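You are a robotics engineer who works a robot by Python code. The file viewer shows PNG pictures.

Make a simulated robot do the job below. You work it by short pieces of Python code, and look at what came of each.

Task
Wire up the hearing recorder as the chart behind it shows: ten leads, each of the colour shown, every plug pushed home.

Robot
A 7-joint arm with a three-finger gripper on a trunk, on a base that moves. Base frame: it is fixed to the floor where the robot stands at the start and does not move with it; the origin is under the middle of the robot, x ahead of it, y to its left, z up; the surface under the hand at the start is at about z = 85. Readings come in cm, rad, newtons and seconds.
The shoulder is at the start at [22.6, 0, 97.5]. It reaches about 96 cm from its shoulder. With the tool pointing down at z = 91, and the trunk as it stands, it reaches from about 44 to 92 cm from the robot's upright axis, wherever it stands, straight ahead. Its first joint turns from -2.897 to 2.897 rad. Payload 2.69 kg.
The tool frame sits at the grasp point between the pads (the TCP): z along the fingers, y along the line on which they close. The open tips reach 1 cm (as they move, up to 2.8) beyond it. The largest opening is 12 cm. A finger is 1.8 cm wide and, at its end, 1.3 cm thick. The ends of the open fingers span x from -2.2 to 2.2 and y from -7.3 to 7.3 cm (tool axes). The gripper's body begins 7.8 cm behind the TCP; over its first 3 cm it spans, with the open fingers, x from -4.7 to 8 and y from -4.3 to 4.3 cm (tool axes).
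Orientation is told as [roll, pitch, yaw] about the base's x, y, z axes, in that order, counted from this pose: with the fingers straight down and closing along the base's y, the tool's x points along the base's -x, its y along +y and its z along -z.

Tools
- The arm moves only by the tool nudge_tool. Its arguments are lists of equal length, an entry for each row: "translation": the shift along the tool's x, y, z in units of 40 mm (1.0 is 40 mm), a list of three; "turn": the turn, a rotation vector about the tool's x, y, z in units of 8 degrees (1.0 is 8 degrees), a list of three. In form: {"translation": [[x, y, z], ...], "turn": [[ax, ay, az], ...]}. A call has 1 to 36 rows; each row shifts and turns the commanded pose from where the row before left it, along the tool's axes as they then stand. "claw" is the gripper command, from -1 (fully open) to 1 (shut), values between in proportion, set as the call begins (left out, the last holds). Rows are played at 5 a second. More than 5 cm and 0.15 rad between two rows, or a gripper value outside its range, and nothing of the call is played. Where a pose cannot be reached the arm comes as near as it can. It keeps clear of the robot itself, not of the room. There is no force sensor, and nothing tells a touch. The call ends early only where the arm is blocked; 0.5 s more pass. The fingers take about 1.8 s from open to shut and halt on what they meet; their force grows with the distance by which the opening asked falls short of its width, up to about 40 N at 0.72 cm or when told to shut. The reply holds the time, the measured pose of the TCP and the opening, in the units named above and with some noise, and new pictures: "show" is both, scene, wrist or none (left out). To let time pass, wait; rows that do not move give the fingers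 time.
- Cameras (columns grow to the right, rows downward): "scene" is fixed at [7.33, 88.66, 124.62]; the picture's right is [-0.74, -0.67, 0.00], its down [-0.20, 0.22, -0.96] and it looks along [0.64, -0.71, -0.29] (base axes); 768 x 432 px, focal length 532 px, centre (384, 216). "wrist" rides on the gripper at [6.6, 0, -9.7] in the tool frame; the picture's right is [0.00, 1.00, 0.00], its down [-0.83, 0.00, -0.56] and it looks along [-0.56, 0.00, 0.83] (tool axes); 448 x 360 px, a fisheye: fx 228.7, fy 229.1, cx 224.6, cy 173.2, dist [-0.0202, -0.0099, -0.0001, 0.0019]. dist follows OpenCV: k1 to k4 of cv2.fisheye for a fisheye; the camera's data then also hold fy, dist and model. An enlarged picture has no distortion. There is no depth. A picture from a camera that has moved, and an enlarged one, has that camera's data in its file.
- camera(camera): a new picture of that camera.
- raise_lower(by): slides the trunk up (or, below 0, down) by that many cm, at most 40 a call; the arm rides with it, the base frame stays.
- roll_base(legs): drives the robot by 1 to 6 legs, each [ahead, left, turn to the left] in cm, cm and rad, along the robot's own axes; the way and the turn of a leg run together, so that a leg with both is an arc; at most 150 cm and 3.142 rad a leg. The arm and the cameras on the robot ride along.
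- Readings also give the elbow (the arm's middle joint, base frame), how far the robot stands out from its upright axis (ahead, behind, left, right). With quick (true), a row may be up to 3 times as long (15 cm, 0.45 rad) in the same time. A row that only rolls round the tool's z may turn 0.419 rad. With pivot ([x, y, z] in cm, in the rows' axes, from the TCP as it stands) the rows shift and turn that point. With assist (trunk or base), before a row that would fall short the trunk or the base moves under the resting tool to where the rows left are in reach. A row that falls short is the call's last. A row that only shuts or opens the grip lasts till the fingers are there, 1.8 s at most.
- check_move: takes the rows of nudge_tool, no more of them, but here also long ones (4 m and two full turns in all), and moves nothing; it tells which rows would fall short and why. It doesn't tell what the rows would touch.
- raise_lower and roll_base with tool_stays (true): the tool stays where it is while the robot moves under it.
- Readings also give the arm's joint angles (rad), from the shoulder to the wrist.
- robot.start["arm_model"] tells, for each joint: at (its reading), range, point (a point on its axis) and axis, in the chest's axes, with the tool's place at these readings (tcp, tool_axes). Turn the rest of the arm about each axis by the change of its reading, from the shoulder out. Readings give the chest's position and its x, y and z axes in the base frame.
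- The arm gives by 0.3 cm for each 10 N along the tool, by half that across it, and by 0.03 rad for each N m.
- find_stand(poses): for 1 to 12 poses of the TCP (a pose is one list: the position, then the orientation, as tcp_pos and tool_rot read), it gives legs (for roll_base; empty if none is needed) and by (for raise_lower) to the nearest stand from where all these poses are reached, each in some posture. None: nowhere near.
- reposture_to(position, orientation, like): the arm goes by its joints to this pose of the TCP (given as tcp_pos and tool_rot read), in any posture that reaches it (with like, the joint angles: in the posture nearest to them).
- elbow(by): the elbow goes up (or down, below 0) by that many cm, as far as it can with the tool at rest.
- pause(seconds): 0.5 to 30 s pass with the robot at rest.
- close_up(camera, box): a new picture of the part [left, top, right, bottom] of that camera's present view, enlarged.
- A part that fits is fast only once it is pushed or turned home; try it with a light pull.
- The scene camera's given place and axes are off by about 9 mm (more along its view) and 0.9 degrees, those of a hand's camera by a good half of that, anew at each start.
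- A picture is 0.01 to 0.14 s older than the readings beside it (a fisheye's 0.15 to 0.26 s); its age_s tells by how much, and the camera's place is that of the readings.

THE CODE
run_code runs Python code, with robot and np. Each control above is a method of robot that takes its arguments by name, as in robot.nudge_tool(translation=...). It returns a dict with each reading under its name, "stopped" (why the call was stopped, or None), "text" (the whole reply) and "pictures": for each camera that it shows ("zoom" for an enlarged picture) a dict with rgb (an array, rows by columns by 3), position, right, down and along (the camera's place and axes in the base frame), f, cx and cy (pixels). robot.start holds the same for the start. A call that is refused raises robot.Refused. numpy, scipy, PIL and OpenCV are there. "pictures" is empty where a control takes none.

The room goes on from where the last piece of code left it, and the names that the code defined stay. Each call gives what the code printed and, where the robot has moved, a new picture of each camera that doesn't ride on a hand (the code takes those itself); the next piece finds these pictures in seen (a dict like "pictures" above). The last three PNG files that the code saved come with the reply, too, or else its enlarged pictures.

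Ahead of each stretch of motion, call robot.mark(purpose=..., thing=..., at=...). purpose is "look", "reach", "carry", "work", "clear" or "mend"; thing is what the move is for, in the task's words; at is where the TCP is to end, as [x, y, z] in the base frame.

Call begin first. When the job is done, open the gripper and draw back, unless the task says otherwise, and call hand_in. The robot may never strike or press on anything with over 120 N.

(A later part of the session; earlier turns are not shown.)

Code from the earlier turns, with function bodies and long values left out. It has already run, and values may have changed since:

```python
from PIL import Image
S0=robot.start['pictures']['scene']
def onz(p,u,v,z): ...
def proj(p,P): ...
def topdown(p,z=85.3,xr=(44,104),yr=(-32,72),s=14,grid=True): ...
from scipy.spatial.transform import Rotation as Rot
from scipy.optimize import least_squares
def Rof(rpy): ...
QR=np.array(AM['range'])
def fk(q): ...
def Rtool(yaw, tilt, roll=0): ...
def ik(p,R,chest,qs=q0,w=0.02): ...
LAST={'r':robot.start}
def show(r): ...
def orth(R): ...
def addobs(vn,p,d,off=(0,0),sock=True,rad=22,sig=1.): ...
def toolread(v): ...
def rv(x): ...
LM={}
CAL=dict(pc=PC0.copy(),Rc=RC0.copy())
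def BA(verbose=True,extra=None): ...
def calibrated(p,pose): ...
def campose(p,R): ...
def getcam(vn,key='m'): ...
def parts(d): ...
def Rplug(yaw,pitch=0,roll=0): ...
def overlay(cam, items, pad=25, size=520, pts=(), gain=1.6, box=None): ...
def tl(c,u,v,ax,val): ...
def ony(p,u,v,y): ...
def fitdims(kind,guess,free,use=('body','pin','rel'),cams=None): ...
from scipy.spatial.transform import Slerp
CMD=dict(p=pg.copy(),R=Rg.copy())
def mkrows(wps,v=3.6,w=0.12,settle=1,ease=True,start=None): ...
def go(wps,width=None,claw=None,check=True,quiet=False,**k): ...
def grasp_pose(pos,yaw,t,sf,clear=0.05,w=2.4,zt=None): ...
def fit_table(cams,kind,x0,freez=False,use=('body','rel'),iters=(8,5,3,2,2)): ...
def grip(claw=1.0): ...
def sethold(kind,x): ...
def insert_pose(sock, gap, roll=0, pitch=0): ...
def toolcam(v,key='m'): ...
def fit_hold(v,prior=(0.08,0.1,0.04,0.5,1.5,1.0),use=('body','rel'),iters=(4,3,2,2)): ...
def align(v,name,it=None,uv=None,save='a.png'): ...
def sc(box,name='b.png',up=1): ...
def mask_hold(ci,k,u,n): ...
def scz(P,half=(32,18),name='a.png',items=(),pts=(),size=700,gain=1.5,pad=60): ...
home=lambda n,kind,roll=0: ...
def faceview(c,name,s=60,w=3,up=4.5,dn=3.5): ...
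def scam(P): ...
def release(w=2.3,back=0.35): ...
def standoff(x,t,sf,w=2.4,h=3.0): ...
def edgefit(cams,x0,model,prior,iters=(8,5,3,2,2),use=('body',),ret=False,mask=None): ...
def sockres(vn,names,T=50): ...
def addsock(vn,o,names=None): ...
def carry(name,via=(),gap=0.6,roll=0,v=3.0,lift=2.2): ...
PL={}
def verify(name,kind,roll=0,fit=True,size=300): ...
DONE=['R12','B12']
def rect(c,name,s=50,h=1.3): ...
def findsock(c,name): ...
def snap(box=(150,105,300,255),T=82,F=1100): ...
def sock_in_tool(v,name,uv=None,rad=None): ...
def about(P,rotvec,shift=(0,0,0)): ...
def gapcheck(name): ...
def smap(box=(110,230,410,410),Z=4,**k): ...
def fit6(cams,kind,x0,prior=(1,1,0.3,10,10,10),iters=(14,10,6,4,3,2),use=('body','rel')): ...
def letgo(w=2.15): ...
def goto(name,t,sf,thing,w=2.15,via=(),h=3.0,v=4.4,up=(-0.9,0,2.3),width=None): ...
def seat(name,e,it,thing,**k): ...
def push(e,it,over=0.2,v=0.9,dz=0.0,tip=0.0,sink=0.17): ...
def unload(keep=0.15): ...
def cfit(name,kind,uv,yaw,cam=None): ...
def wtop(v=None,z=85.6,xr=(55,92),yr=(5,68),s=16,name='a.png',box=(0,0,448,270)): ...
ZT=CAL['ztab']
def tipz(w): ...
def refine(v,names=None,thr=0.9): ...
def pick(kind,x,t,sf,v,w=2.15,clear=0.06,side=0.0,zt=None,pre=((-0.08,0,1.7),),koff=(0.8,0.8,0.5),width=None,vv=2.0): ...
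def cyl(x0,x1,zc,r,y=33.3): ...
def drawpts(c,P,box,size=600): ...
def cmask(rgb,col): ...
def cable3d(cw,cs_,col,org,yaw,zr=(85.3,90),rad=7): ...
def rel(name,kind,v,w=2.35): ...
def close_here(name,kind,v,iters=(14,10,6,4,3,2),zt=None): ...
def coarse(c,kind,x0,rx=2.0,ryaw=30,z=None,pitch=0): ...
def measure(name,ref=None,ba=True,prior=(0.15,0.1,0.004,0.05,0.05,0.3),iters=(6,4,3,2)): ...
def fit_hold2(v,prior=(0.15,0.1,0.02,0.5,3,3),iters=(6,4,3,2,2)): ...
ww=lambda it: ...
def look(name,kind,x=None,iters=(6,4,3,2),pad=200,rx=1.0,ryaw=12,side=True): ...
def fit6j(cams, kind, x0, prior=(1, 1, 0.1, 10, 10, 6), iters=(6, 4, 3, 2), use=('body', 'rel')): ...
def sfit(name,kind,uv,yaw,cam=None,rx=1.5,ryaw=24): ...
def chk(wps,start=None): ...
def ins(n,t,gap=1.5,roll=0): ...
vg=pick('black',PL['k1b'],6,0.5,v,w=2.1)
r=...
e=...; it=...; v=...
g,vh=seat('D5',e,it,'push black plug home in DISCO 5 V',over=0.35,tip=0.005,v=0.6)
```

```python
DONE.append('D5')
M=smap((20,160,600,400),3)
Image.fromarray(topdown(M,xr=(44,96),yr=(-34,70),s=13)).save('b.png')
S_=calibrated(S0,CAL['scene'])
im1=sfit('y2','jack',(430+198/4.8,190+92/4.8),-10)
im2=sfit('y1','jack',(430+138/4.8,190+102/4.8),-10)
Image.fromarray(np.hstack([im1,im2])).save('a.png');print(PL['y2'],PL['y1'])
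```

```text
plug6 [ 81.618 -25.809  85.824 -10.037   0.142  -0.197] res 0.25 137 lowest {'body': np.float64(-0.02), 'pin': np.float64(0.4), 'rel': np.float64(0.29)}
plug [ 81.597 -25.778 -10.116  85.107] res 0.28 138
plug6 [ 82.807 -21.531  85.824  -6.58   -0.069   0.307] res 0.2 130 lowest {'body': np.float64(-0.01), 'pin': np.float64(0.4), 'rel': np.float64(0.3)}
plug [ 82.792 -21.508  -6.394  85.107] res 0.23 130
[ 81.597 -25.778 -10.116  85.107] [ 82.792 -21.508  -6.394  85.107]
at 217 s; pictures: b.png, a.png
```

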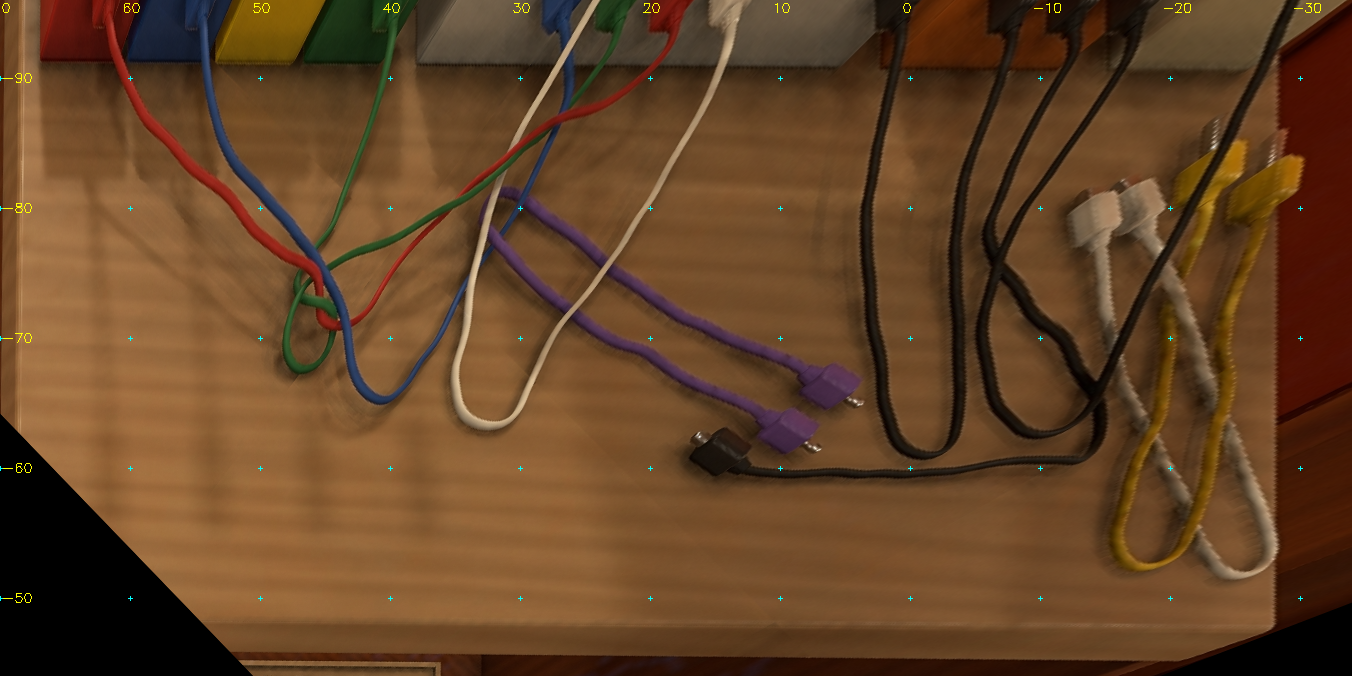

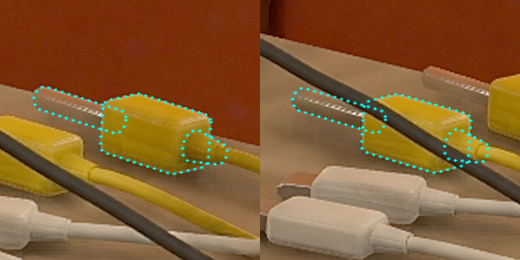

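```python
py,Ry=grasp_pose([*PL['y2'][:2],0],PL['y2'][2],10,0.5,w=2.35);print(py)
def trypath(W,sh=np.zeros(3),verbose=True):
    W=[(np.array(a,float)+sh,b) for a,b in W];chk(W)
    if verbose:
        q=np.array(LAST['r']['joint angles']);ch=np.array(LAST['r']['chest position']);p0,R0_=CMD['p'],CMD['R']
        for a,b in W:
            sl=Slerp([0,1],Rot.from_matrix([R0_,b]))
            for s in (0.33,0.66,1): q,er,el=ik(p0+(a-p0)*s,sl(s).as_matrix(),ch,q)
            p0,R0_=a,b;print('   ',(a-sh).round(0),q.round(2),round(er,2),(el-sh).round(0))
pre=[([80,-20,98],Rtool(-10,10)),(py+[0,0,8],Ry)]
for zz,tt in ((137,35),(146,55),(152,70)):
    print(zz,tt)
    trypath(pre+[([72,-23,112],Rtool(-10,20)),([64,-16,zz-6],Rtool(-5,tt-5)),([63,0,zz],Rtool(0,tt)),([62,20,zz],Rtool(10,tt)),([58,42,zz-2],Rtool(25,tt))])
```

```text
[ 78.514 -25.228  88.176]
137 35
would fall short: row 4, 5, 6, 7 (row 4: joint 2, 6 at its end (1 is at the shoulder); short by 7.1 cm and 0.052 rad; no clear posture reaches the last pose from here; it does with the base -14.1 cm ahead and 14.1 to the left; it does with the tool turned by [0.192, 0.087, 0.157] rad about the base axes; with assist the robot looks for a place from which the rows are in reach)
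    [ 80. -20.  98.] [-0.24  1.87  1.46  1.32 -1.69 -1.65 -0.92] 0.0 [ 57.  11. 114.]
    [ 79. -25.  96.] [-0.13  1.85  1.49  1.29 -1.67 -1.63 -0.99] 0.0 [ 58.   7. 113.]
    [ 72. -23. 112.] [-0.26  2.09  1.28  1.46 -1.75 -1.74 -1.11] 0.0 [ 54.  11. 121.]
    [ 64. -16. 131.] [-0.42  2.13  0.79  1.55 -1.66 -1.98 -1.17] 4.83 [ 51.  16. 124.]
    [ 63.   0. 137.] [-0.87  2.13  0.56  1.6  -1.73 -1.98 -0.97] 5.43 [ 43.  27. 125.]
    [ 62.  20. 137.] [-1.31  2.13  0.55  1.48 -1.78 -1.98 -0.67] 2.53 [ 32.  33. 125.]
    [ 58.  42. 135.] [-1.56  2.13  0.67  1.18 -1.66 -1.97 -0.33] 0.0 [ 26.  35. 124.]
146 55
would fall short: row 4, 5, 6, 7 (row 4: joint 2, 6 at its end (1 is at the shoulder); short by 12.2 cm and 0.209 rad; no clear posture reaches the last pose from here; it does with the base -7.1 cm ahead and 7.1 to the left; it does with the tool turned by [0.14, 0.07, 0.209] rad about the base axes; with assist the robot looks for a place from which the rows are in reach)
    [ 80. -20.  98.] [-0.24  1.87  1.46  1.32 -1.69 -1.65 -0.92] 0.0 [ 57.  11. 114.]
    [ 79. -25.  96.] [-0.13  1.85  1.49  1.29 -1.67 -1.63 -0.99] 0.0 [ 58.   7. 113.]
    [ 72. -23. 112.] [-0.26  2.09  1.28  1.46 -1.75 -1.74 -1.11] 0.0 [ 54.  11. 121.]
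    [ 64. -16. 140.] [-0.36  2.13  0.65  1.57 -1.27 -1.98 -1.02] 5.81 [ 51.  14. 124.]
    [ 63.   0. 146.] [-0.75  2.13  0.41  1.59 -1.34 -1.98 -0.83] 5.63 [ 45.  25. 125.]
    [ 62.  20. 146.] [-1.16  2.13  0.34  1.43 -1.41 -1.98 -0.59] 2.01 [ 36.  32. 125.]
    [ 58.  42. 144.] [-1.43  2.08  0.38  1.18 -1.29 -1.92 -0.28] 0.0 [ 29.  35. 123.]
152 70
would fall short: row 4, 5, 6 (row 4: joint 2, 6 at its end (1 is at the shoulder); short by 14.6 cm and 0.314 rad; another posture of the arm reaches the last pose; with assist the robot looks for a place from which the rows are in reach)
    [ 80. -20.  98.] [-0.24  1.87  1.46  1.32 -1.69 -1.65 -0.92] 0.0 [ 57.  11. 114.]
    [ 79. -25.  96.] [-0.13  1.85  1.49  1.29 -1.67 -1.63 -0.99] 0.0 [ 58.   7. 113.]
    [ 72. -23. 112.] [-0.26  2.09  1.28  1.46 -1.75 -1.74 -1.11] 0.0 [ 54.  11. 121.]
    [ 64. -16. 146.] [-0.24  2.13  0.59  1.55 -0.93 -1.98 -0.87] 4.89 [ 52.  11. 124.]
    [ 63.   0. 152.] [-0.58  2.13  0.34  1.56 -0.97 -1.98 -0.68] 4.62 [ 48.  21. 125.]
    [ 62.  20. 152.] [-0.97  2.13  0.21  1.41 -1.06 -1.98 -0.47] 1.1 [ 40.  29. 125.]
    [ 58.  42. 150.] [-1.26  2.04  0.16  1.22 -0.95 -1.88 -0.2 ] 0.0 [ 33.  35. 122.]
at 217 s; pictures: scene
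```

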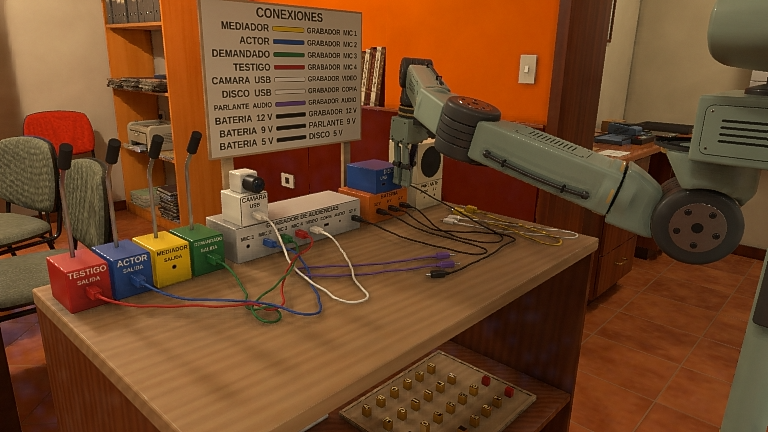

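```python
from scipy.optimize import minimize
def maxz(x,y,ch,yaw,tilt,roll=0,m=0.08):
    R=Rtool(yaw,tilt,roll);best=None
    az=np.arctan2(y-ch[1],x-ch[0]-10)
    qs=np.array([-az-0.8,2.0,0.9,1.4,-1.7,-1.8,-1.0])
    def con(q):
        a,b,_=fk(q);return np.r_[(a+ch-[x,y,0])[:2]/30,Rot.from_matrix(b@R.T).as_rotvec()]
    s=minimize(lambda q:-(fk(q)[0][2])/100,qs,method='SLSQP',bounds=list(zip(QR[:,0]+m,QR[:,1]-m))[:2]+[(0.05,2.0),(0.55,2.4),(-2.6,-0.5),(-2.0+m,-0.5),(-2.9,2.9)],constraints={'type':'eq','fun':con},options=dict(maxiter=100))
    return (fk(s.x)[0]+ch)[2] if np.abs(con(s.x)).max()<1e-3 else np.nan,s.x
for ch,pts in ((np.array([13.54,6,102.7]),[(60,-15),(70,-15),(60,0),(70,0),(55,-25)]),(np.array([17.6,16,102.7]),[(60,0),(70,0),(60,20),(70,20),(58,40),(66,40),(56,55),(56,65),(56,75)])):
    for x,y in pts:
        az=np.degrees(np.arctan2(y-ch[1],x-ch[0]-10))
        print((x,y),round(az),[ (t,yw,round(float(maxz(x,y,ch,yw,t)[0]))) if not np.isnan(maxz(x,y,ch,yw,t)[0]) else None for t,yw in ((10,0),(30,0),(30,round(az)),(50,round(az)),(70,round(az)))])
```

```text
(60, -15) -30 [(10, 0, 114), (30, 0, 115), (30, -30, 125), (50, -30, 134), (70, -30, 145)]
(70, -15) -24 [(10, 0, 114), (30, 0, 119), (30, -24, 126), (50, -24, 137), (70, -24, 149)]
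(60, 0) -9 [(10, 0, 116), (30, 0, 122), (30, -9, 124), (50, -9, 133), (70, -9, 142)]
(70, 0) -7 [(10, 0, 116), (30, 0, 124), (30, -7, 126), (50, -7, 136), (70, -7, 147)]
(55, -25) -45 [(10, 0, 112), (30, 0, 110), (30, -45, 126), (50, -45, 135), (70, -45, 146)]
(60, 0) -26 [(10, 0, 114), (30, 0, 115), (30, -26, 124), (50, -26, 133), (70, -26, 142)]
(70, 0) -21 [(10, 0, 115), (30, 0, 119), (30, -21, 126), (50, -21, 135), (70, -21, 146)]
(60, 20) 7 [(10, 0, 117), (30, 0, 126), (30, 7, 124), (50, 7, 132), (70, 7, 140)]
(70, 20) 5 [(10, 0, 117), (30, 0, 127), (30, 5, 125), (50, 5, 135), (70, 5, 145)]
(58, 40) 38 [(10, 0, 119), (30, 0, 131), (30, 38, 125), (50, 38, 133), (70, 38, 143)]
(66, 40) 32 [(10, 0, 118), (30, 0, 131), (30, 32, 126), (50, 32, 135), (70, 32, 146)]
(56, 55) 54 [(10, 0, 118), (30, 0, 130), (30, 54, 126), (50, 54, 136), (70, 54, 148)]
(56, 65) 60 [(10, 0, 117), (30, 0, 127), (30, 60, 127), (50, 60, 139), (70, 60, 150)]
(56, 75) 64 [(10, 0, 111), (30, 0, 119), (30, 64, 128), (50, 64, 139), (70, 64, 148)]
at 217 s; pictures: none, as the robot has not moved
```

```python
def rad(x,y,z,t,ch=(23.5,6),dy=0): return (np.array([x,y,z],float),Rtool(np.degrees(np.arctan2(y-ch[1],x-ch[0]))+dy,t))
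for zz,tt in ((146,75),(150,82)):
    print(zz,tt)
    trypath(pre+[([77,-25,104],Rtool(-16,20)),rad(75,-24,122,42),rad(73,-20,zz-4,tt-6),rad(69,-6,zz,tt),rad(66,14,zz,tt),rad(61,34,zz,tt),rad(56,48,zz-2,tt-3),rad(53,54,128,45,dy=-20),([56,52,112],Rtool(15,22))])
```

```text
146 75
every row is in reach
    [ 80. -20.  98.] [-0.24  1.87  1.46  1.32 -1.69 -1.65 -0.92] 0.0 [ 57.  11. 114.]
    [ 79. -25.  96.] [-0.13  1.85  1.49  1.29 -1.67 -1.63 -0.99] 0.0 [ 58.   7. 113.]
    [ 77. -25. 104.] [-0.22  1.96  1.39  1.43 -1.64 -1.6  -0.97] 0.0 [ 56.  10. 117.]
    [ 75. -24. 122.] [-0.38  2.1   1.09  1.51 -1.6  -1.49 -0.75] 0.0 [ 53.  15. 122.]
    [ 73. -20. 142.] [-0.39  2.13  0.74  1.45 -1.26 -1.51 -0.71] 0.0 [ 51.  15. 124.]
    [ 69.  -6. 146.] [-0.68  2.12  0.52  1.61 -1.21 -1.65 -0.76] 0.0 [ 47.  23. 124.]
    [ 66.  14. 146.] [-1.02  2.07  0.4   1.67 -1.12 -1.84 -0.74] 0.0 [ 40.  31. 123.]
    [ 61.  34. 146.] [-1.31  2.01  0.39  1.61 -0.94 -1.88 -0.64] 0.0 [ 33.  36. 121.]
    [ 56.  48. 144.] [-1.48  1.95  0.44  1.5  -0.83 -1.84 -0.55] 0.0 [ 28.  38. 119.]
    [ 53.  54. 128.] [-1.59  1.75  0.47  1.45 -1.18 -1.98 -0.33] 0.0 [ 24.  41. 112.]
    [ 56.  52. 112.] [-1.65  1.65  0.79  1.44 -1.53 -1.98 -0.07] 0.0 [ 23.  42. 108.]
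150 82
every row is in reach
    [ 80. -20.  98.] [-0.24  1.87  1.46  1.32 -1.69 -1.65 -0.92] 0.0 [ 57.  11. 114.]
    [ 79. -25.  96.] [-0.13  1.85  1.49  1.29 -1.67 -1.63 -0.99] 0.0 [ 58.   7. 113.]
    [ 77. -25. 104.] [-0.22  1.96  1.39  1.43 -1.64 -1.6  -0.97] 0.0 [ 56.  10. 117.]
    [ 75. -24. 122.] [-0.38  2.1   1.09  1.51 -1.6  -1.49 -0.75] 0.0 [ 53.  15. 122.]
    [ 73. -20. 146.] [-0.36  2.13  0.7   1.42 -1.15 -1.46 -0.69] 0.0 [ 51.  14. 124.]
    [ 69.  -6. 150.] [-0.63  2.13  0.49  1.57 -1.1  -1.6  -0.72] 0.0 [ 48.  22. 124.]
    [ 66.  14. 150.] [-0.97  2.08  0.37  1.64 -0.99 -1.79 -0.68] 0.0 [ 41.  30. 123.]
    [ 61.  34. 150.] [-1.26  2.02  0.36  1.58 -0.82 -1.82 -0.58] 0.0 [ 34.  35. 122.]
    [ 56.  48. 148.] [-1.43  1.96  0.39  1.47 -0.71 -1.78 -0.49] 0.0 [ 29.  38. 120.]
    [ 53.  54. 128.] [-1.59  1.75  0.47  1.45 -1.18 -1.98 -0.33] 0.0 [ 24.  41. 112.]
    [ 56.  52. 112.] [-1.65  1.65  0.79  1.44 -1.53 -1.98 -0.07] 0.0 [ 23.  42. 108.]
at 217 s; pictures: scene
```

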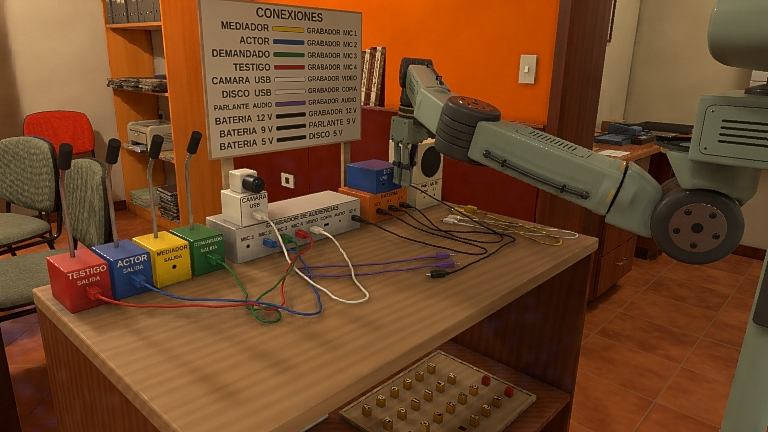

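```python
robot.mark(purpose='clear',thing='black plug in DISCO 5 V',at=(CMD['p']+[-0.9,0,2.3]).round(1).tolist())
unload();letgo(2.1)
r=goto('y2',10,0.5,'yellow plug',w=2.35,via=[(np.array([83.,-12,100]),Rtool(-3,7)),(np.array([78.,-23,95.5]),Rtool(-9,10))],width=2.35,v=4.0)
if r:
    v=look('y2','jack');rel('y2','jack',v,2.35);print(v['tool'][0]-v['cmd'][0])
    Image.fromarray(verify('D5','black')).save('a.png')
```

```text
back 0.29
open t 218.5 w 2.08
t 221.0 tcp [77.86, -24.92, 91.19] err [0.08 0.18 0.01] [-2.  5.  2.] w 2.36 q [-0.16  1.79  1.52  1.38 -1.63 -1.57 -1.05] el [ 59.   8. 111.] ch 102.71
  P9 [ 0.01 -0.06]; pose fix [ 0.019 -0.009  0.034] tool-cmd [0.07  0.132 0.03 ]
plug6 [ 81.638 -26.177  85.857 -10.447  -6.537  -0.325] res 0.36 146 lowest {'body': np.float64(0.05), 'pin': np.float64(0.12), 'rel': np.float64(0.64)}
plug [ 81.745 -26.196 -10.317  85.107] res 0.69 151
sf 1.43 side -0.52 clear 3.09
[0.07  0.132 0.03 ]
D5 depth,z,roll [-0.003 -0.035 -2.469] res 0.52 125
at 221 s; pictures: scene, l.png, a.png
```

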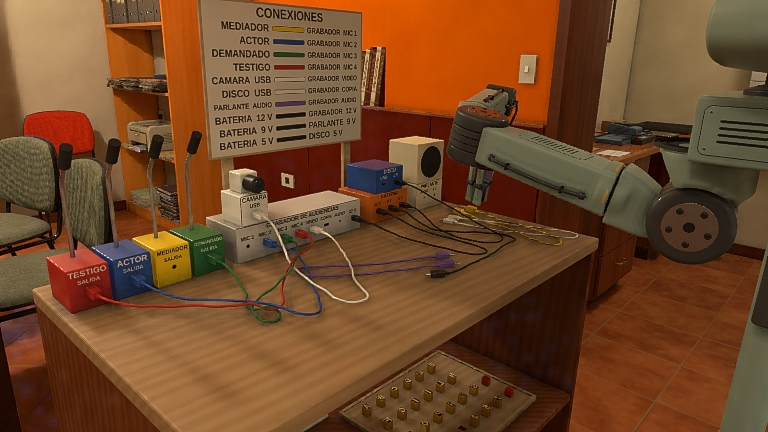

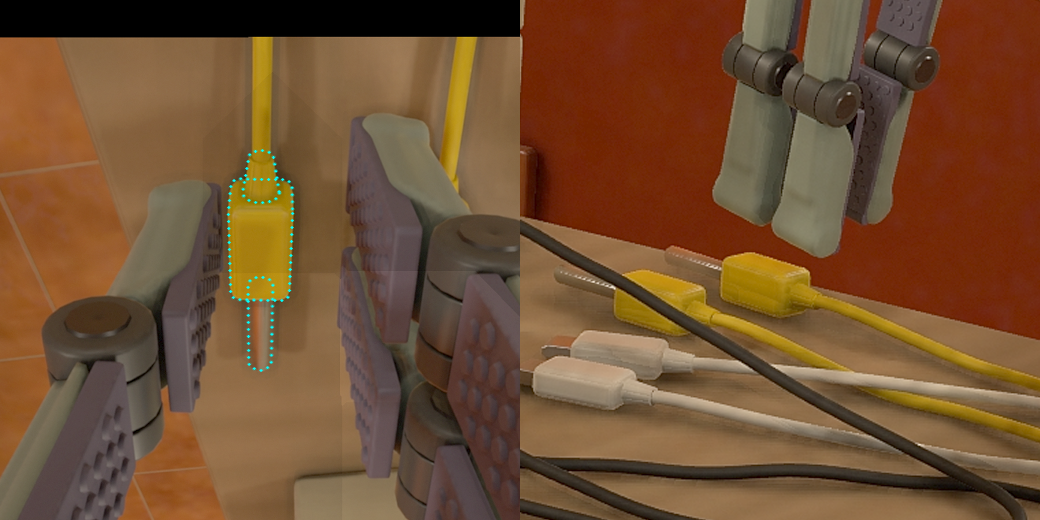

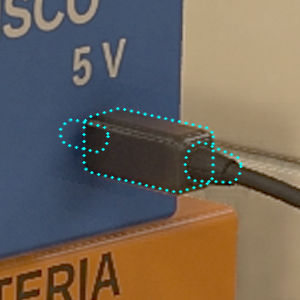

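```python
vg=pick('jack',PL['y2'],10,0.5,v,w=2.35)
im=scz(np.r_[PL['y2'][:2],86.2]+[-1,0,0],name='a.png',size=500,pad=120)
```

```text
t 222.3 tcp [78.69, -25.61, 88.34] err [0.08 0.13 0.17] [-2.  5.  4.] w 2.36 q [-0.14  1.74  1.56  1.36 -1.59 -1.53 -1.04] el [ 59.   8. 109.] ch 103.16
grip t 223.2 tcp [78.69, -25.61, 88.34] err [0.08 0.13 0.17] w 1.5 None
in hand: d [-0.045 -0.009 -0.   ] roll,pitch,yaw [ 0.002 -0.001 -0.156] res 0.5 147
grasp pose - plan [-0.006  0.01   0.146]
at 223 s; pictures: scene, g.png, a.png
```

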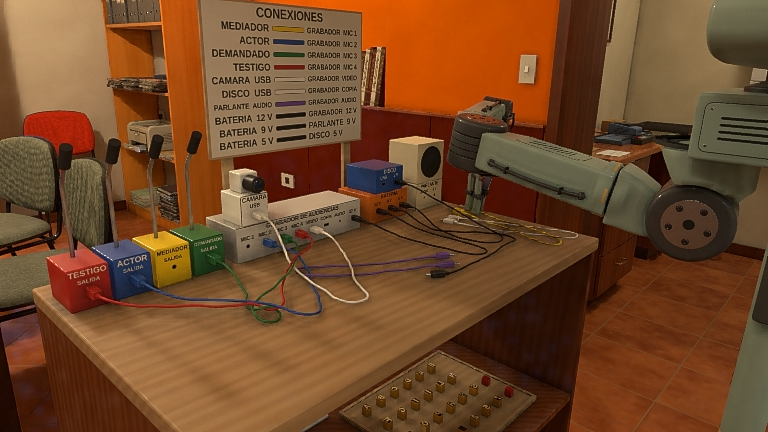

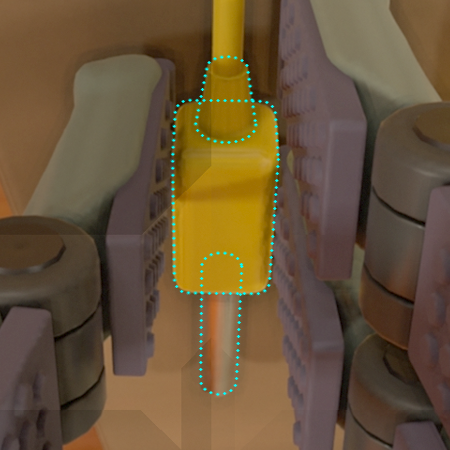

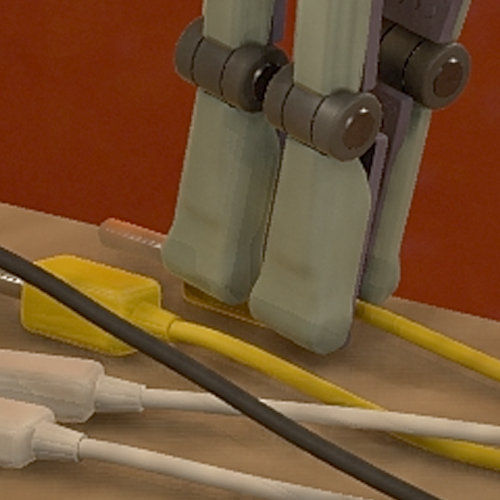

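```python
robot.mark(purpose='carry',thing='yellow lead to MEDIADOR',at=insert_pose(LM['MED'],3.8)[0].round(1).tolist())
c0=CMD['p'].copy()
r=go([(c0+[-0.2,0,3],CMD['R']),([76.5,-24.5,104],Rtool(-16,20)),rad(74,-23,122,42),rad(72,-20,140,68),rad(71,-17,146,77)],v=4.2,settle=2)
z=sc([400,150,600,262],'b.png')
```

```text
t 227.0 tcp [71.12, -16.75, 146.21] err [0.12 0.25 0.21] [-4. -3.  1.] w 1.5 q [-0.32  2.05  0.56  1.52 -1.02 -1.62 -0.67] el [ 53.  14. 122.] ch 102.78
at 227 s; pictures: scene, b.png
```

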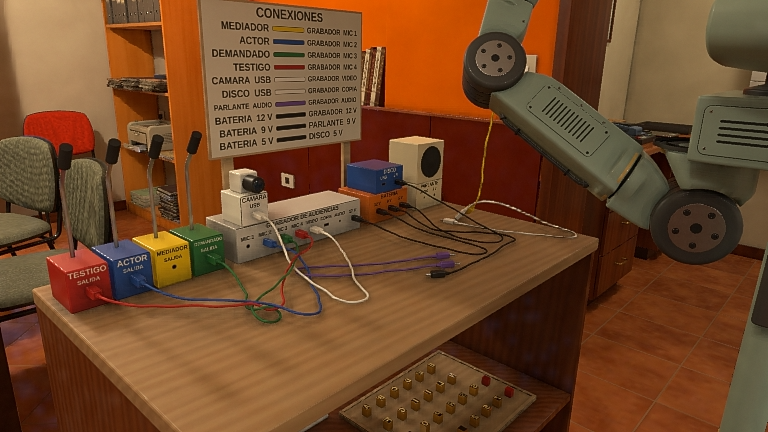

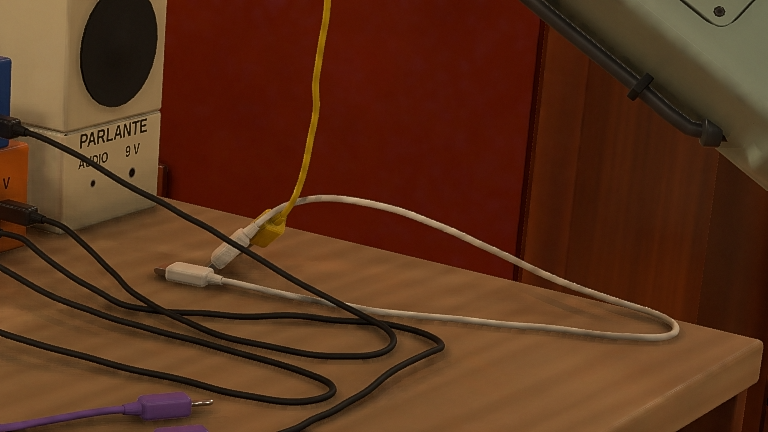

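```python
z=sc([436,190,500,226],'b.png')
```

```text
at 227 s; pictures: b.png
```

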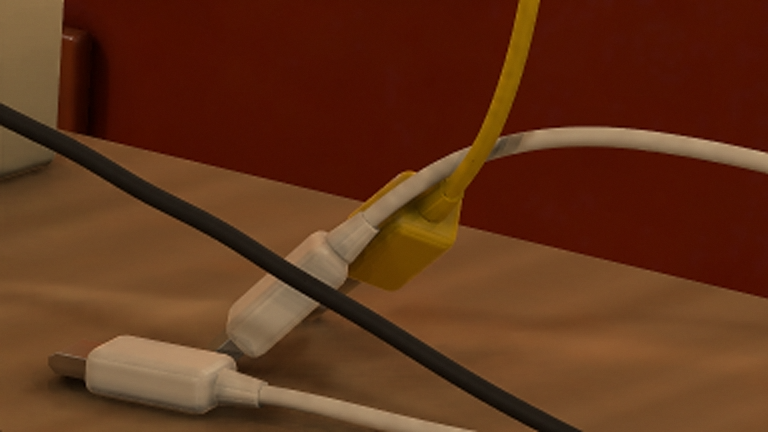

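```python
r=go([rad(68.5,-12,149,80),rad(65,-3,150,82)],v=3.5,settle=3)
z=sc([400,150,600,262],'b.png')
```

```text
t 229.1 tcp [65.29, -2.83, 150.1] err [0.29 0.17 0.1 ] [-1.  3. -2.] w 1.5 q [-0.56  2.09  0.34  1.64 -1.   -1.82 -0.68] el [ 49.  21. 123.] ch 102.61
at 229 s; pictures: scene, b.png
```

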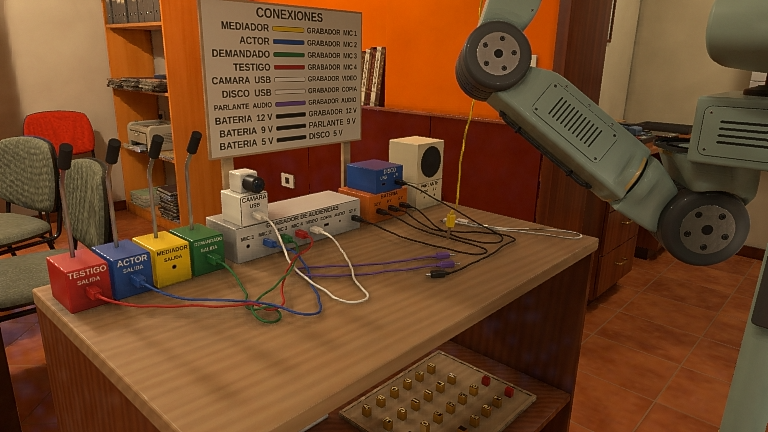

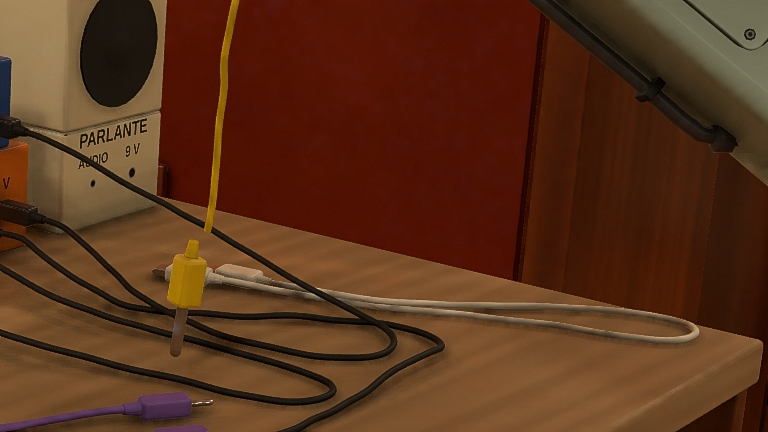

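```python
r=go([rad(63.5,14,150.3,82),rad(60,32,150,82),rad(58,41,148.3,79),rad(57,43.5,143,72)],v=3.3,settle=3)
z=sc([230,250,430,362],'b.png')
```

```text
t 237.0 tcp [57.27, 43.82, 142.94] err [ 0.27  0.32 -0.06] [-4.  2. -3.] w 1.5 q [-1.4   1.92  0.38  1.6  -0.81 -1.93 -0.56] el [ 30.  38. 118.] ch 102.77
at 237 s; pictures: scene, b.png
```

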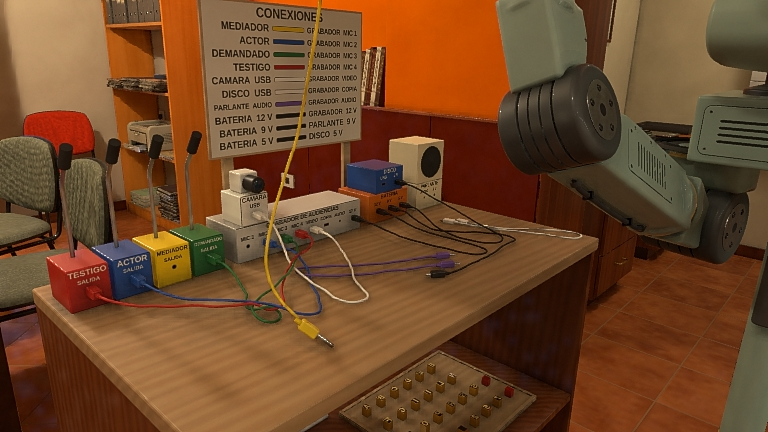

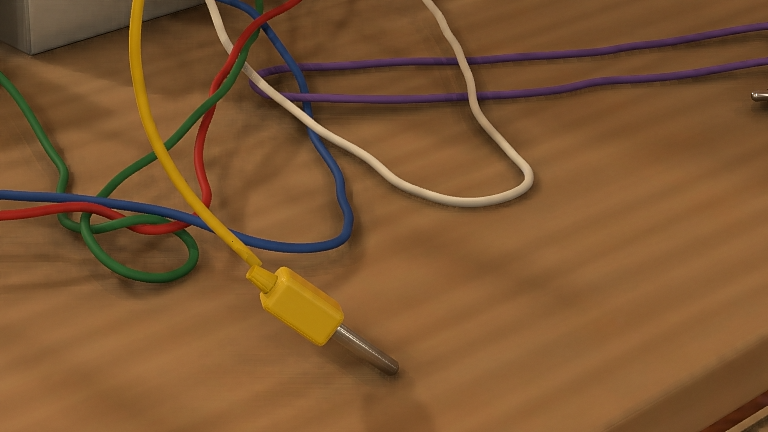

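```python
z=scam(onz(S_,315,335,87));Image.fromarray(z['rgb']).save('b.png')
print(onz(S_,230+398/3.84,250+370/3.84,ZT+0.3))
tip=onz(S_,230+398/3.84,250+370/3.84,ZT+0.3)
def f(x):
    a=Rplug(x[0],x[1])[:,0];return np.r_[proj(S_,tip-a*6.5)[0]-[230+255/3.84,250+268/3.84],proj(S_,tip-a*2.9)[0]-[230+337/3.84,250+327/3.84]]
for y0 in (-170,-100,150):
    s=least_squares(f,[y0,-25]);print(s.x,s.cost)
```

```text
[55.924 45.711 85.407]
[-162.597  -23.394] 0.6249430850324498
[-131.072  -40.604] 0.2059032586027054
[197.403 -23.394] 0.6249430850343372
at 240 s; pictures: b.png
```

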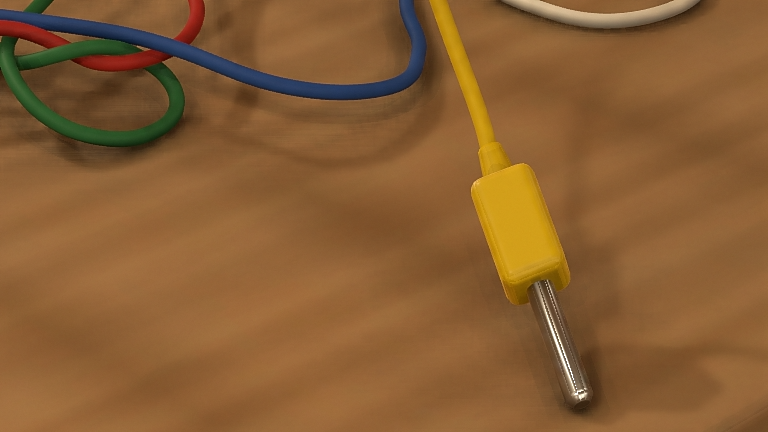

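```python
z=sc([230,260,430,372],'b.png')
r_=robot.camera(camera='scene');print(r_.get('time_s'))
Image.fromarray(r_['pictures']['scene']['rgb']).save('a.png')
```

```text
None
at 240 s; pictures: b.png, a.png
```

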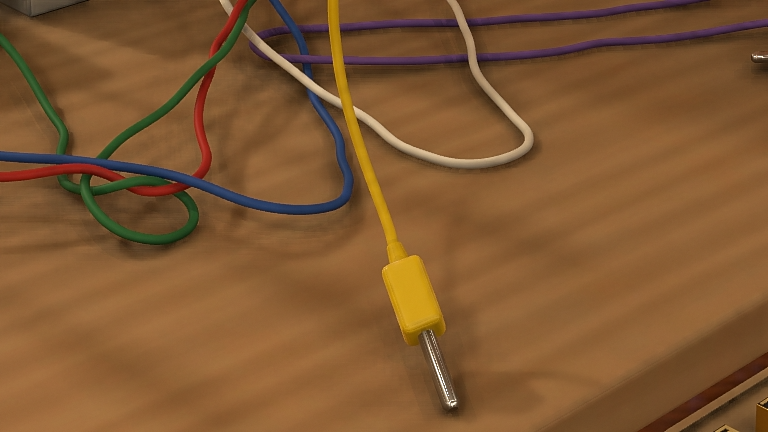

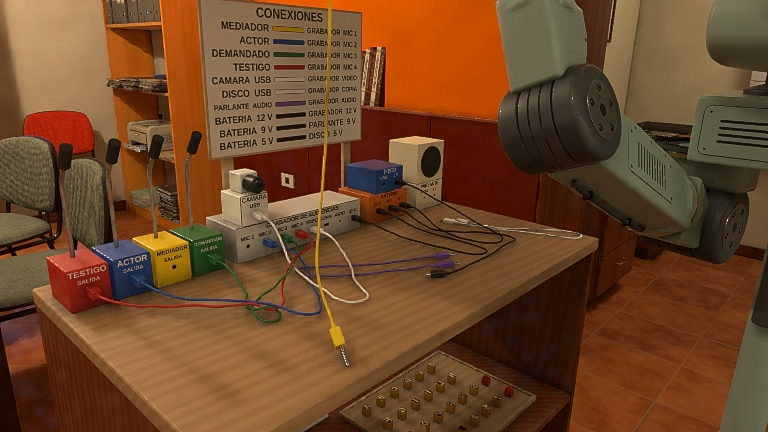

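```python
tip=onz(S_,230+452/3.84,260+403/3.84,ZT+0.3);print(tip)
def f(x):
    a=Rplug(x[0],x[1])[:,0];return np.r_[proj(S_,tip-a*6.5)[0]-[230+394/3.84,260+243/3.84],proj(S_,tip-a*2.9)[0]-[230+428/3.84,260+333/3.84]]
for y0 in (-170,-100,150):
    s=least_squares(f,[y0,-25]);print(s.x,s.cost)
chN=np.array([17.5,15,102.7])
for yw in (-100,-120,-135,-150,-165,150):
    fr=tip+Rplug(yw)[:,0]*-2.9+[1.5,1.5,0];a,b=grasp_pose([fr[0],fr[1],0],yw,12,0.6)
    q,er,el=ik(a,b,chN,np.array([-1.7,1.6,1.3,1.8,-1.6,-1.6,np.clip(-np.radians(yw)-0.3,-2.9,2.9)]));print(yw,q.round(2),round(er,2),el.round(0))
sh=np.array([-4,-8.8,0])
W=[(CMD['p']-sh,CMD['R']),rad(58.5,59,141,66,ch=(27.5,15)),rad(58,61,132,52,ch=(27.5,15),dy=-10),([64,58,114],Rtool(22,26)),([76,53,98],Rtool(6,13)),insert_pose(LM['MED'],3.8),insert_pose(LM['MED'],-0.6)]
trypath(W,sh)
```

```text
[51.231 47.56  85.407]
[-203.042  -28.841] 0.5727899123586978
[-124.218  -72.848] 0.056422865407460096
[156.958 -28.841] 0.5727899123587841
-100 [-1.85  1.55  1.34  1.68 -1.78 -1.87  1.86] 0.0 [ 21.  51. 103.]
-120 [-1.77  1.58  1.37  1.65 -1.78 -1.9   2.17] 0.0 [ 24.  51. 104.]
-135 [-1.72  1.61  1.39  1.65 -1.77 -1.91  2.38] 0.0 [ 25.  51. 105.]
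-150 [-1.69  1.63  1.41  1.67 -1.76 -1.91  2.59] 0.0 [ 27.  51. 105.]
-165 [-1.66  1.65  1.42  1.72 -1.74 -1.9   2.79] 0.0 [ 28.  51. 106.]
150 [-1.68  1.7   1.43  1.97 -1.7  -1.85 -2.91] 0.0 [ 27.  51. 108.]
every row is in reach
    [ 61.  52. 143.] [-1.4   1.91  0.38  1.6  -0.81 -1.93 -0.56] 0.0 [ 34.  47. 118.]
    [ 58.  59. 141.] [-1.46  1.9   0.41  1.48 -0.79 -1.94 -0.5 ] 0.0 [ 33.  47. 118.]
    [ 58.  61. 132.] [-1.55  1.79  0.45  1.5  -1.04 -1.98 -0.46] 0.0 [ 30.  49. 114.]
    [ 64.  58. 114.] [-1.55  1.65  0.73  1.49 -1.43 -1.98 -0.27] 0.0 [ 30.  50. 108.]
    [76. 53. 98.] [-1.31  1.52  0.99  1.37 -1.36 -1.89 -0.09] 0.0 [ 40.  49. 103.]
    [85. 50. 91.] [-1.09  1.49  1.1   1.11 -1.29 -1.77  0.06] 0.0 [ 47.  45. 101.]
    [89. 50. 91.] [-0.94  1.55  1.12  0.85 -1.27 -1.72  0.15] 0.0 [ 51.  42. 103.]
at 240 s; pictures: scene
```

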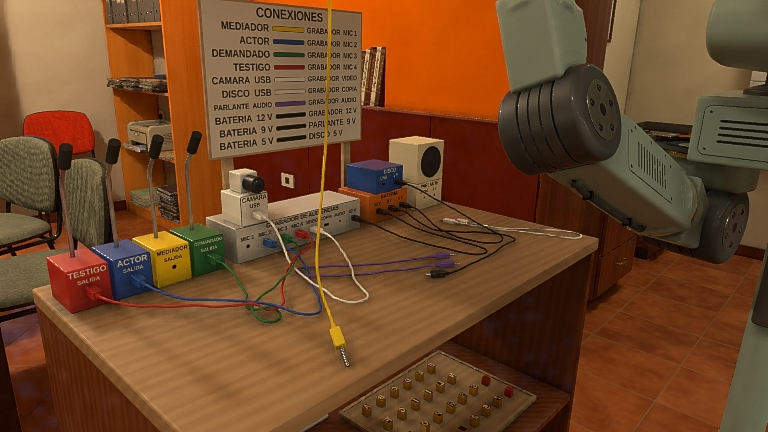

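```python
b0=np.array(LAST['r']['robot x, y, heading']);t0=np.array(LAST['r']['tcp_pos']);offc=t0-CMD['p']
r=robot.roll_base(legs=[[4.3,9,0]]);show(r)
print(np.array(r['tcp_pos'])-t0,np.array(r['robot x, y, heading'])-b0,Rot.from_matrix(Rof(r['tool_rot'])@CMD['R'].T).as_rotvec()*1000)
z=sc([230,260,430,372],'b.png')
```

```text
t 241.7 stop None tcp [61.49, 52.62, 143.03] rot [-0.005, -1.255, 0.842] w 1.5 q [-1.395, 1.915, 0.382, 1.595, -0.81, -1.932, -0.559] el [34.8, 47.09, 117.84] base [5.01, 14.74, -0.002] chest [17.92, 14.93, 102.72]
[4.22 8.8  0.09] [ 4.06   8.53  -0.005] [-2.253 -0.065 -4.431]
at 242 s; pictures: scene, b.png
```

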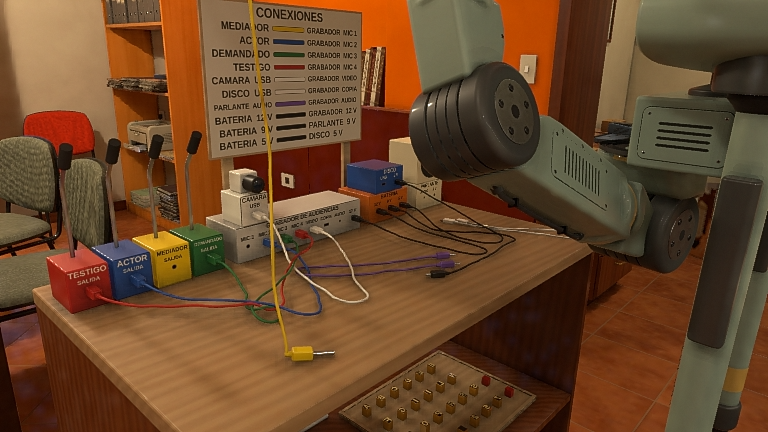

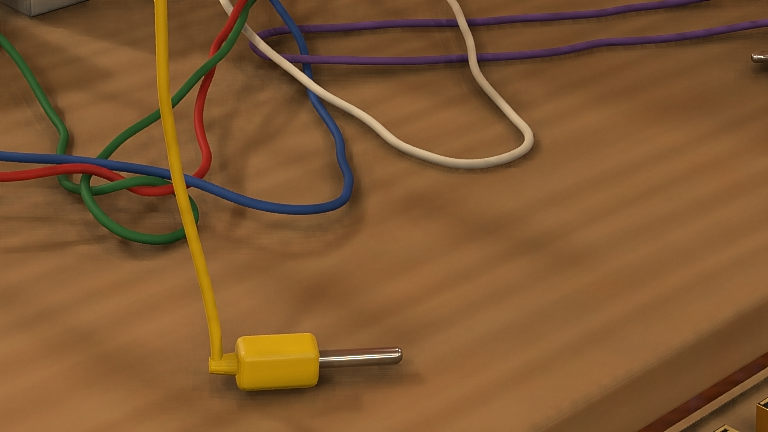

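```python
print(r['chest axes'])
dpsi=r['chest axes'][0][1]-0.0006
CMD['p']=CMD['p']+np.array(r['tcp_pos'])-t0;CMD['R']=rv(np.array([0,0,dpsi]))@CMD['R']
CH=(27.7,14.9)
p,R=insert_pose(LM['MED'],2.9+0.9)
robot.mark(purpose='carry',thing='yellow plug to MEDIADOR',at=p.round(1).tolist())
r=go([rad(64,58,137,62,ch=CH,dy=-4),([68,61,122],Rtool(30,38)),([74,58,105],Rtool(12,18)),([80,52,94.5],Rtool(2,11)),(p+[-1.2,0,0.15],R),(p,R)],v=3.8,settle=3)
if r: e,it,v=measure('MED',vg)
```

```text
[[1.0, 0.0006, 0.0001], [-0.0006, 1.0, 0.0002], [-0.0001, -0.0002, 1.0]]
t 246.4 tcp [84.96, 50.37, 90.38] err [ 0.21  0.09 -0.17] [ 1.  3. -4.] w 1.5 q [-1.12  1.55  1.24  1.12 -1.41 -1.69  0.04] el [ 46.  46. 104.] ch 103.48
  MED [0.01 0.05];  MIC1 [-0.06  0.01]; pose fix [ 0.032 -0.01  -0.064] tool-cmd [ 0.254  0.054 -0.22 ]
in hand: d [ 0.005 -0.002 -0.   ] roll,pitch,yaw [ 0.001 -0.001 -0.182] res 0.7 135
socket off [-0.     0.007] score 0.91
tip->socket (along, left, up) [ 0.652 -0.029  0.241] axis yaw,pitch deg [-0.359 -0.155]
at 246 s; pictures: scene, m.png
```

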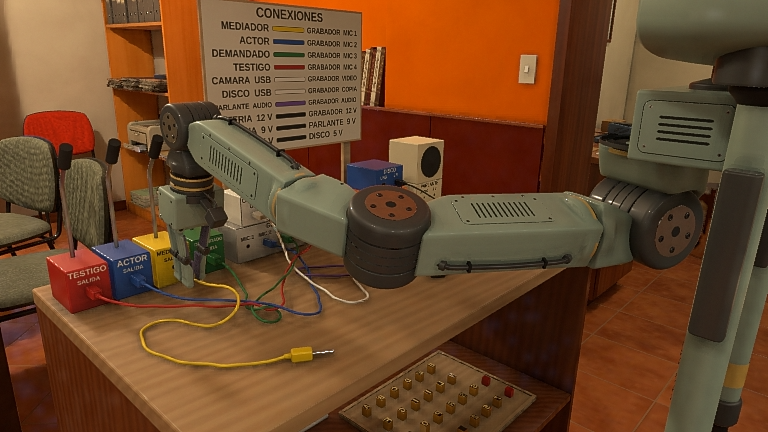

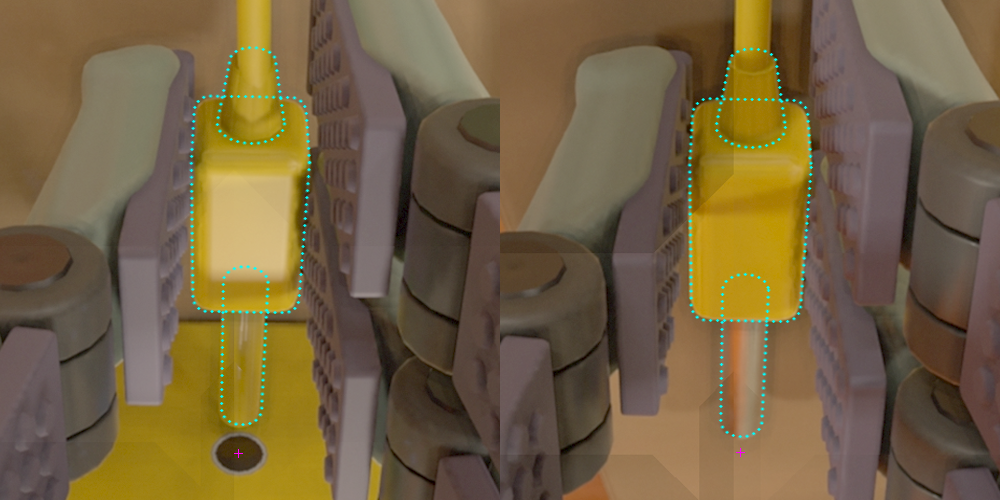

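```python
g,vh=seat('MED',e,it,'push yellow plug home in MEDIADOR',over=0.62,tip=0.012)
print(g)
z=sc([140,245,220,290],'b.png')
```

```text
t 248.3 stop None err [-0.47  0.23  0.15] [-4. 22. -3.] w 1.5
in hand: d [-0.007 -0.01  -0.   ] roll,pitch,yaw [ 0.001 -0.001 -0.192] res 0.7 145
front gap [ 0.164 -0.097 -0.176] chest [1.0, 0.0008, 0.0014]
[ 0.164 -0.097 -0.176]
at 248 s; pictures: scene, f.png, b.png
```

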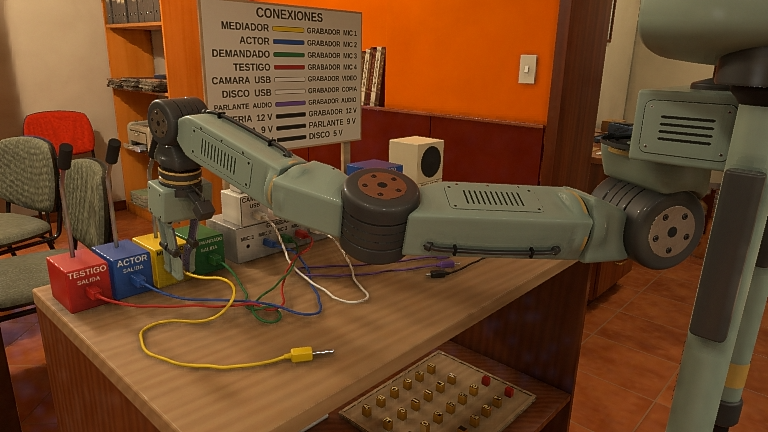

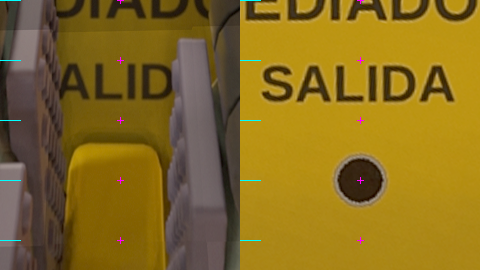

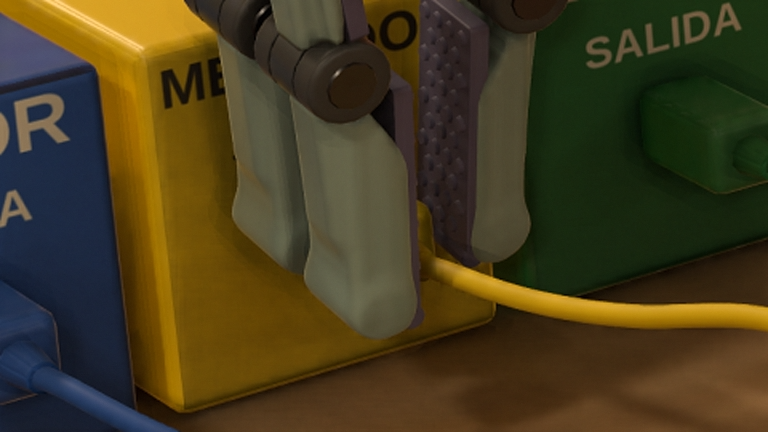

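```python
DONE.append('MED')
im=sfit('y1','jack',(302,354),-125);Image.fromarray(im).save('a.png');print(PL['y1'])
M=smap((110,270,400,390),4)
Image.fromarray(topdown(M,xr=(46,92),yr=(30,70),s=20)).save('b.png')
p,R=standoff(PL['y1'],12,0.6,w=2.35);pg,Rg=grasp_pose([*PL['y1'][:2],0],PL['y1'][2],12,0.6,w=2.35)
c0=CMD['p']
trypath([(c0+[-0.9,0,2.3],CMD['R']),([80,51,97],Rtool(-30,11)),([66,52,96],Rtool(-90,12)),(p,R),(pg,Rg),([62,50,97],Rtool(-90,12)),([74,43,98],Rtool(-30,12,-15)),ins('MIC1',12,3.8,-25),ins('MIC1',12,-0.6,-25)])
```

```text
plug6 [  56.136   49.415   85.832 -121.459   -1.234   -2.496] res 0.21 169 lowest {'body': np.float64(-0.02), 'pin': np.float64(0.35), 'rel': np.float64(0.36)}
plug [  56.129   49.398 -123.414   85.107] res 0.31 171
[  56.129   49.398 -123.414   85.107]
every row is in reach
    [88. 50. 93.] [-1.01  1.6   1.21  0.95 -1.4  -1.69  0.09] 0.0 [ 50.  44. 106.]
    [80. 51. 97.] [-1.21  1.6   1.13  1.17 -1.53 -1.82  0.55] 0.0 [ 43.  48. 106.]
    [66. 52. 96.] [-1.51  1.58  1.17  1.44 -1.75 -1.98  1.56] 0.0 [ 33.  51. 105.]
    [58. 53. 91.] [-1.69  1.56  1.29  1.63 -1.76 -1.98  2.16] 0.0 [ 27.  51. 104.]
    [58. 52. 88.] [-1.71  1.52  1.32  1.68 -1.72 -1.94  2.14] 0.0 [ 26.  51. 102.]
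    [62. 50. 97.] [-1.65  1.65  1.22  1.6  -1.89 -1.91  1.51] 0.0 [ 28.  51. 107.]
    [74. 43. 98.] [-1.38  1.75  1.35  1.39 -2.05 -1.74  0.37] 0.0 [ 38.  49. 111.]
    [85. 36. 90.] [-1.2   1.64  1.46  1.33 -2.01 -1.42 -0.16] 0.0 [ 44.  47. 106.]
    [89. 36. 90.] [-1.06  1.64  1.47  1.12 -2.01 -1.45 -0.1 ] 0.0 [ 48.  45. 106.]
at 248 s; pictures: scene, a.png, b.png
```

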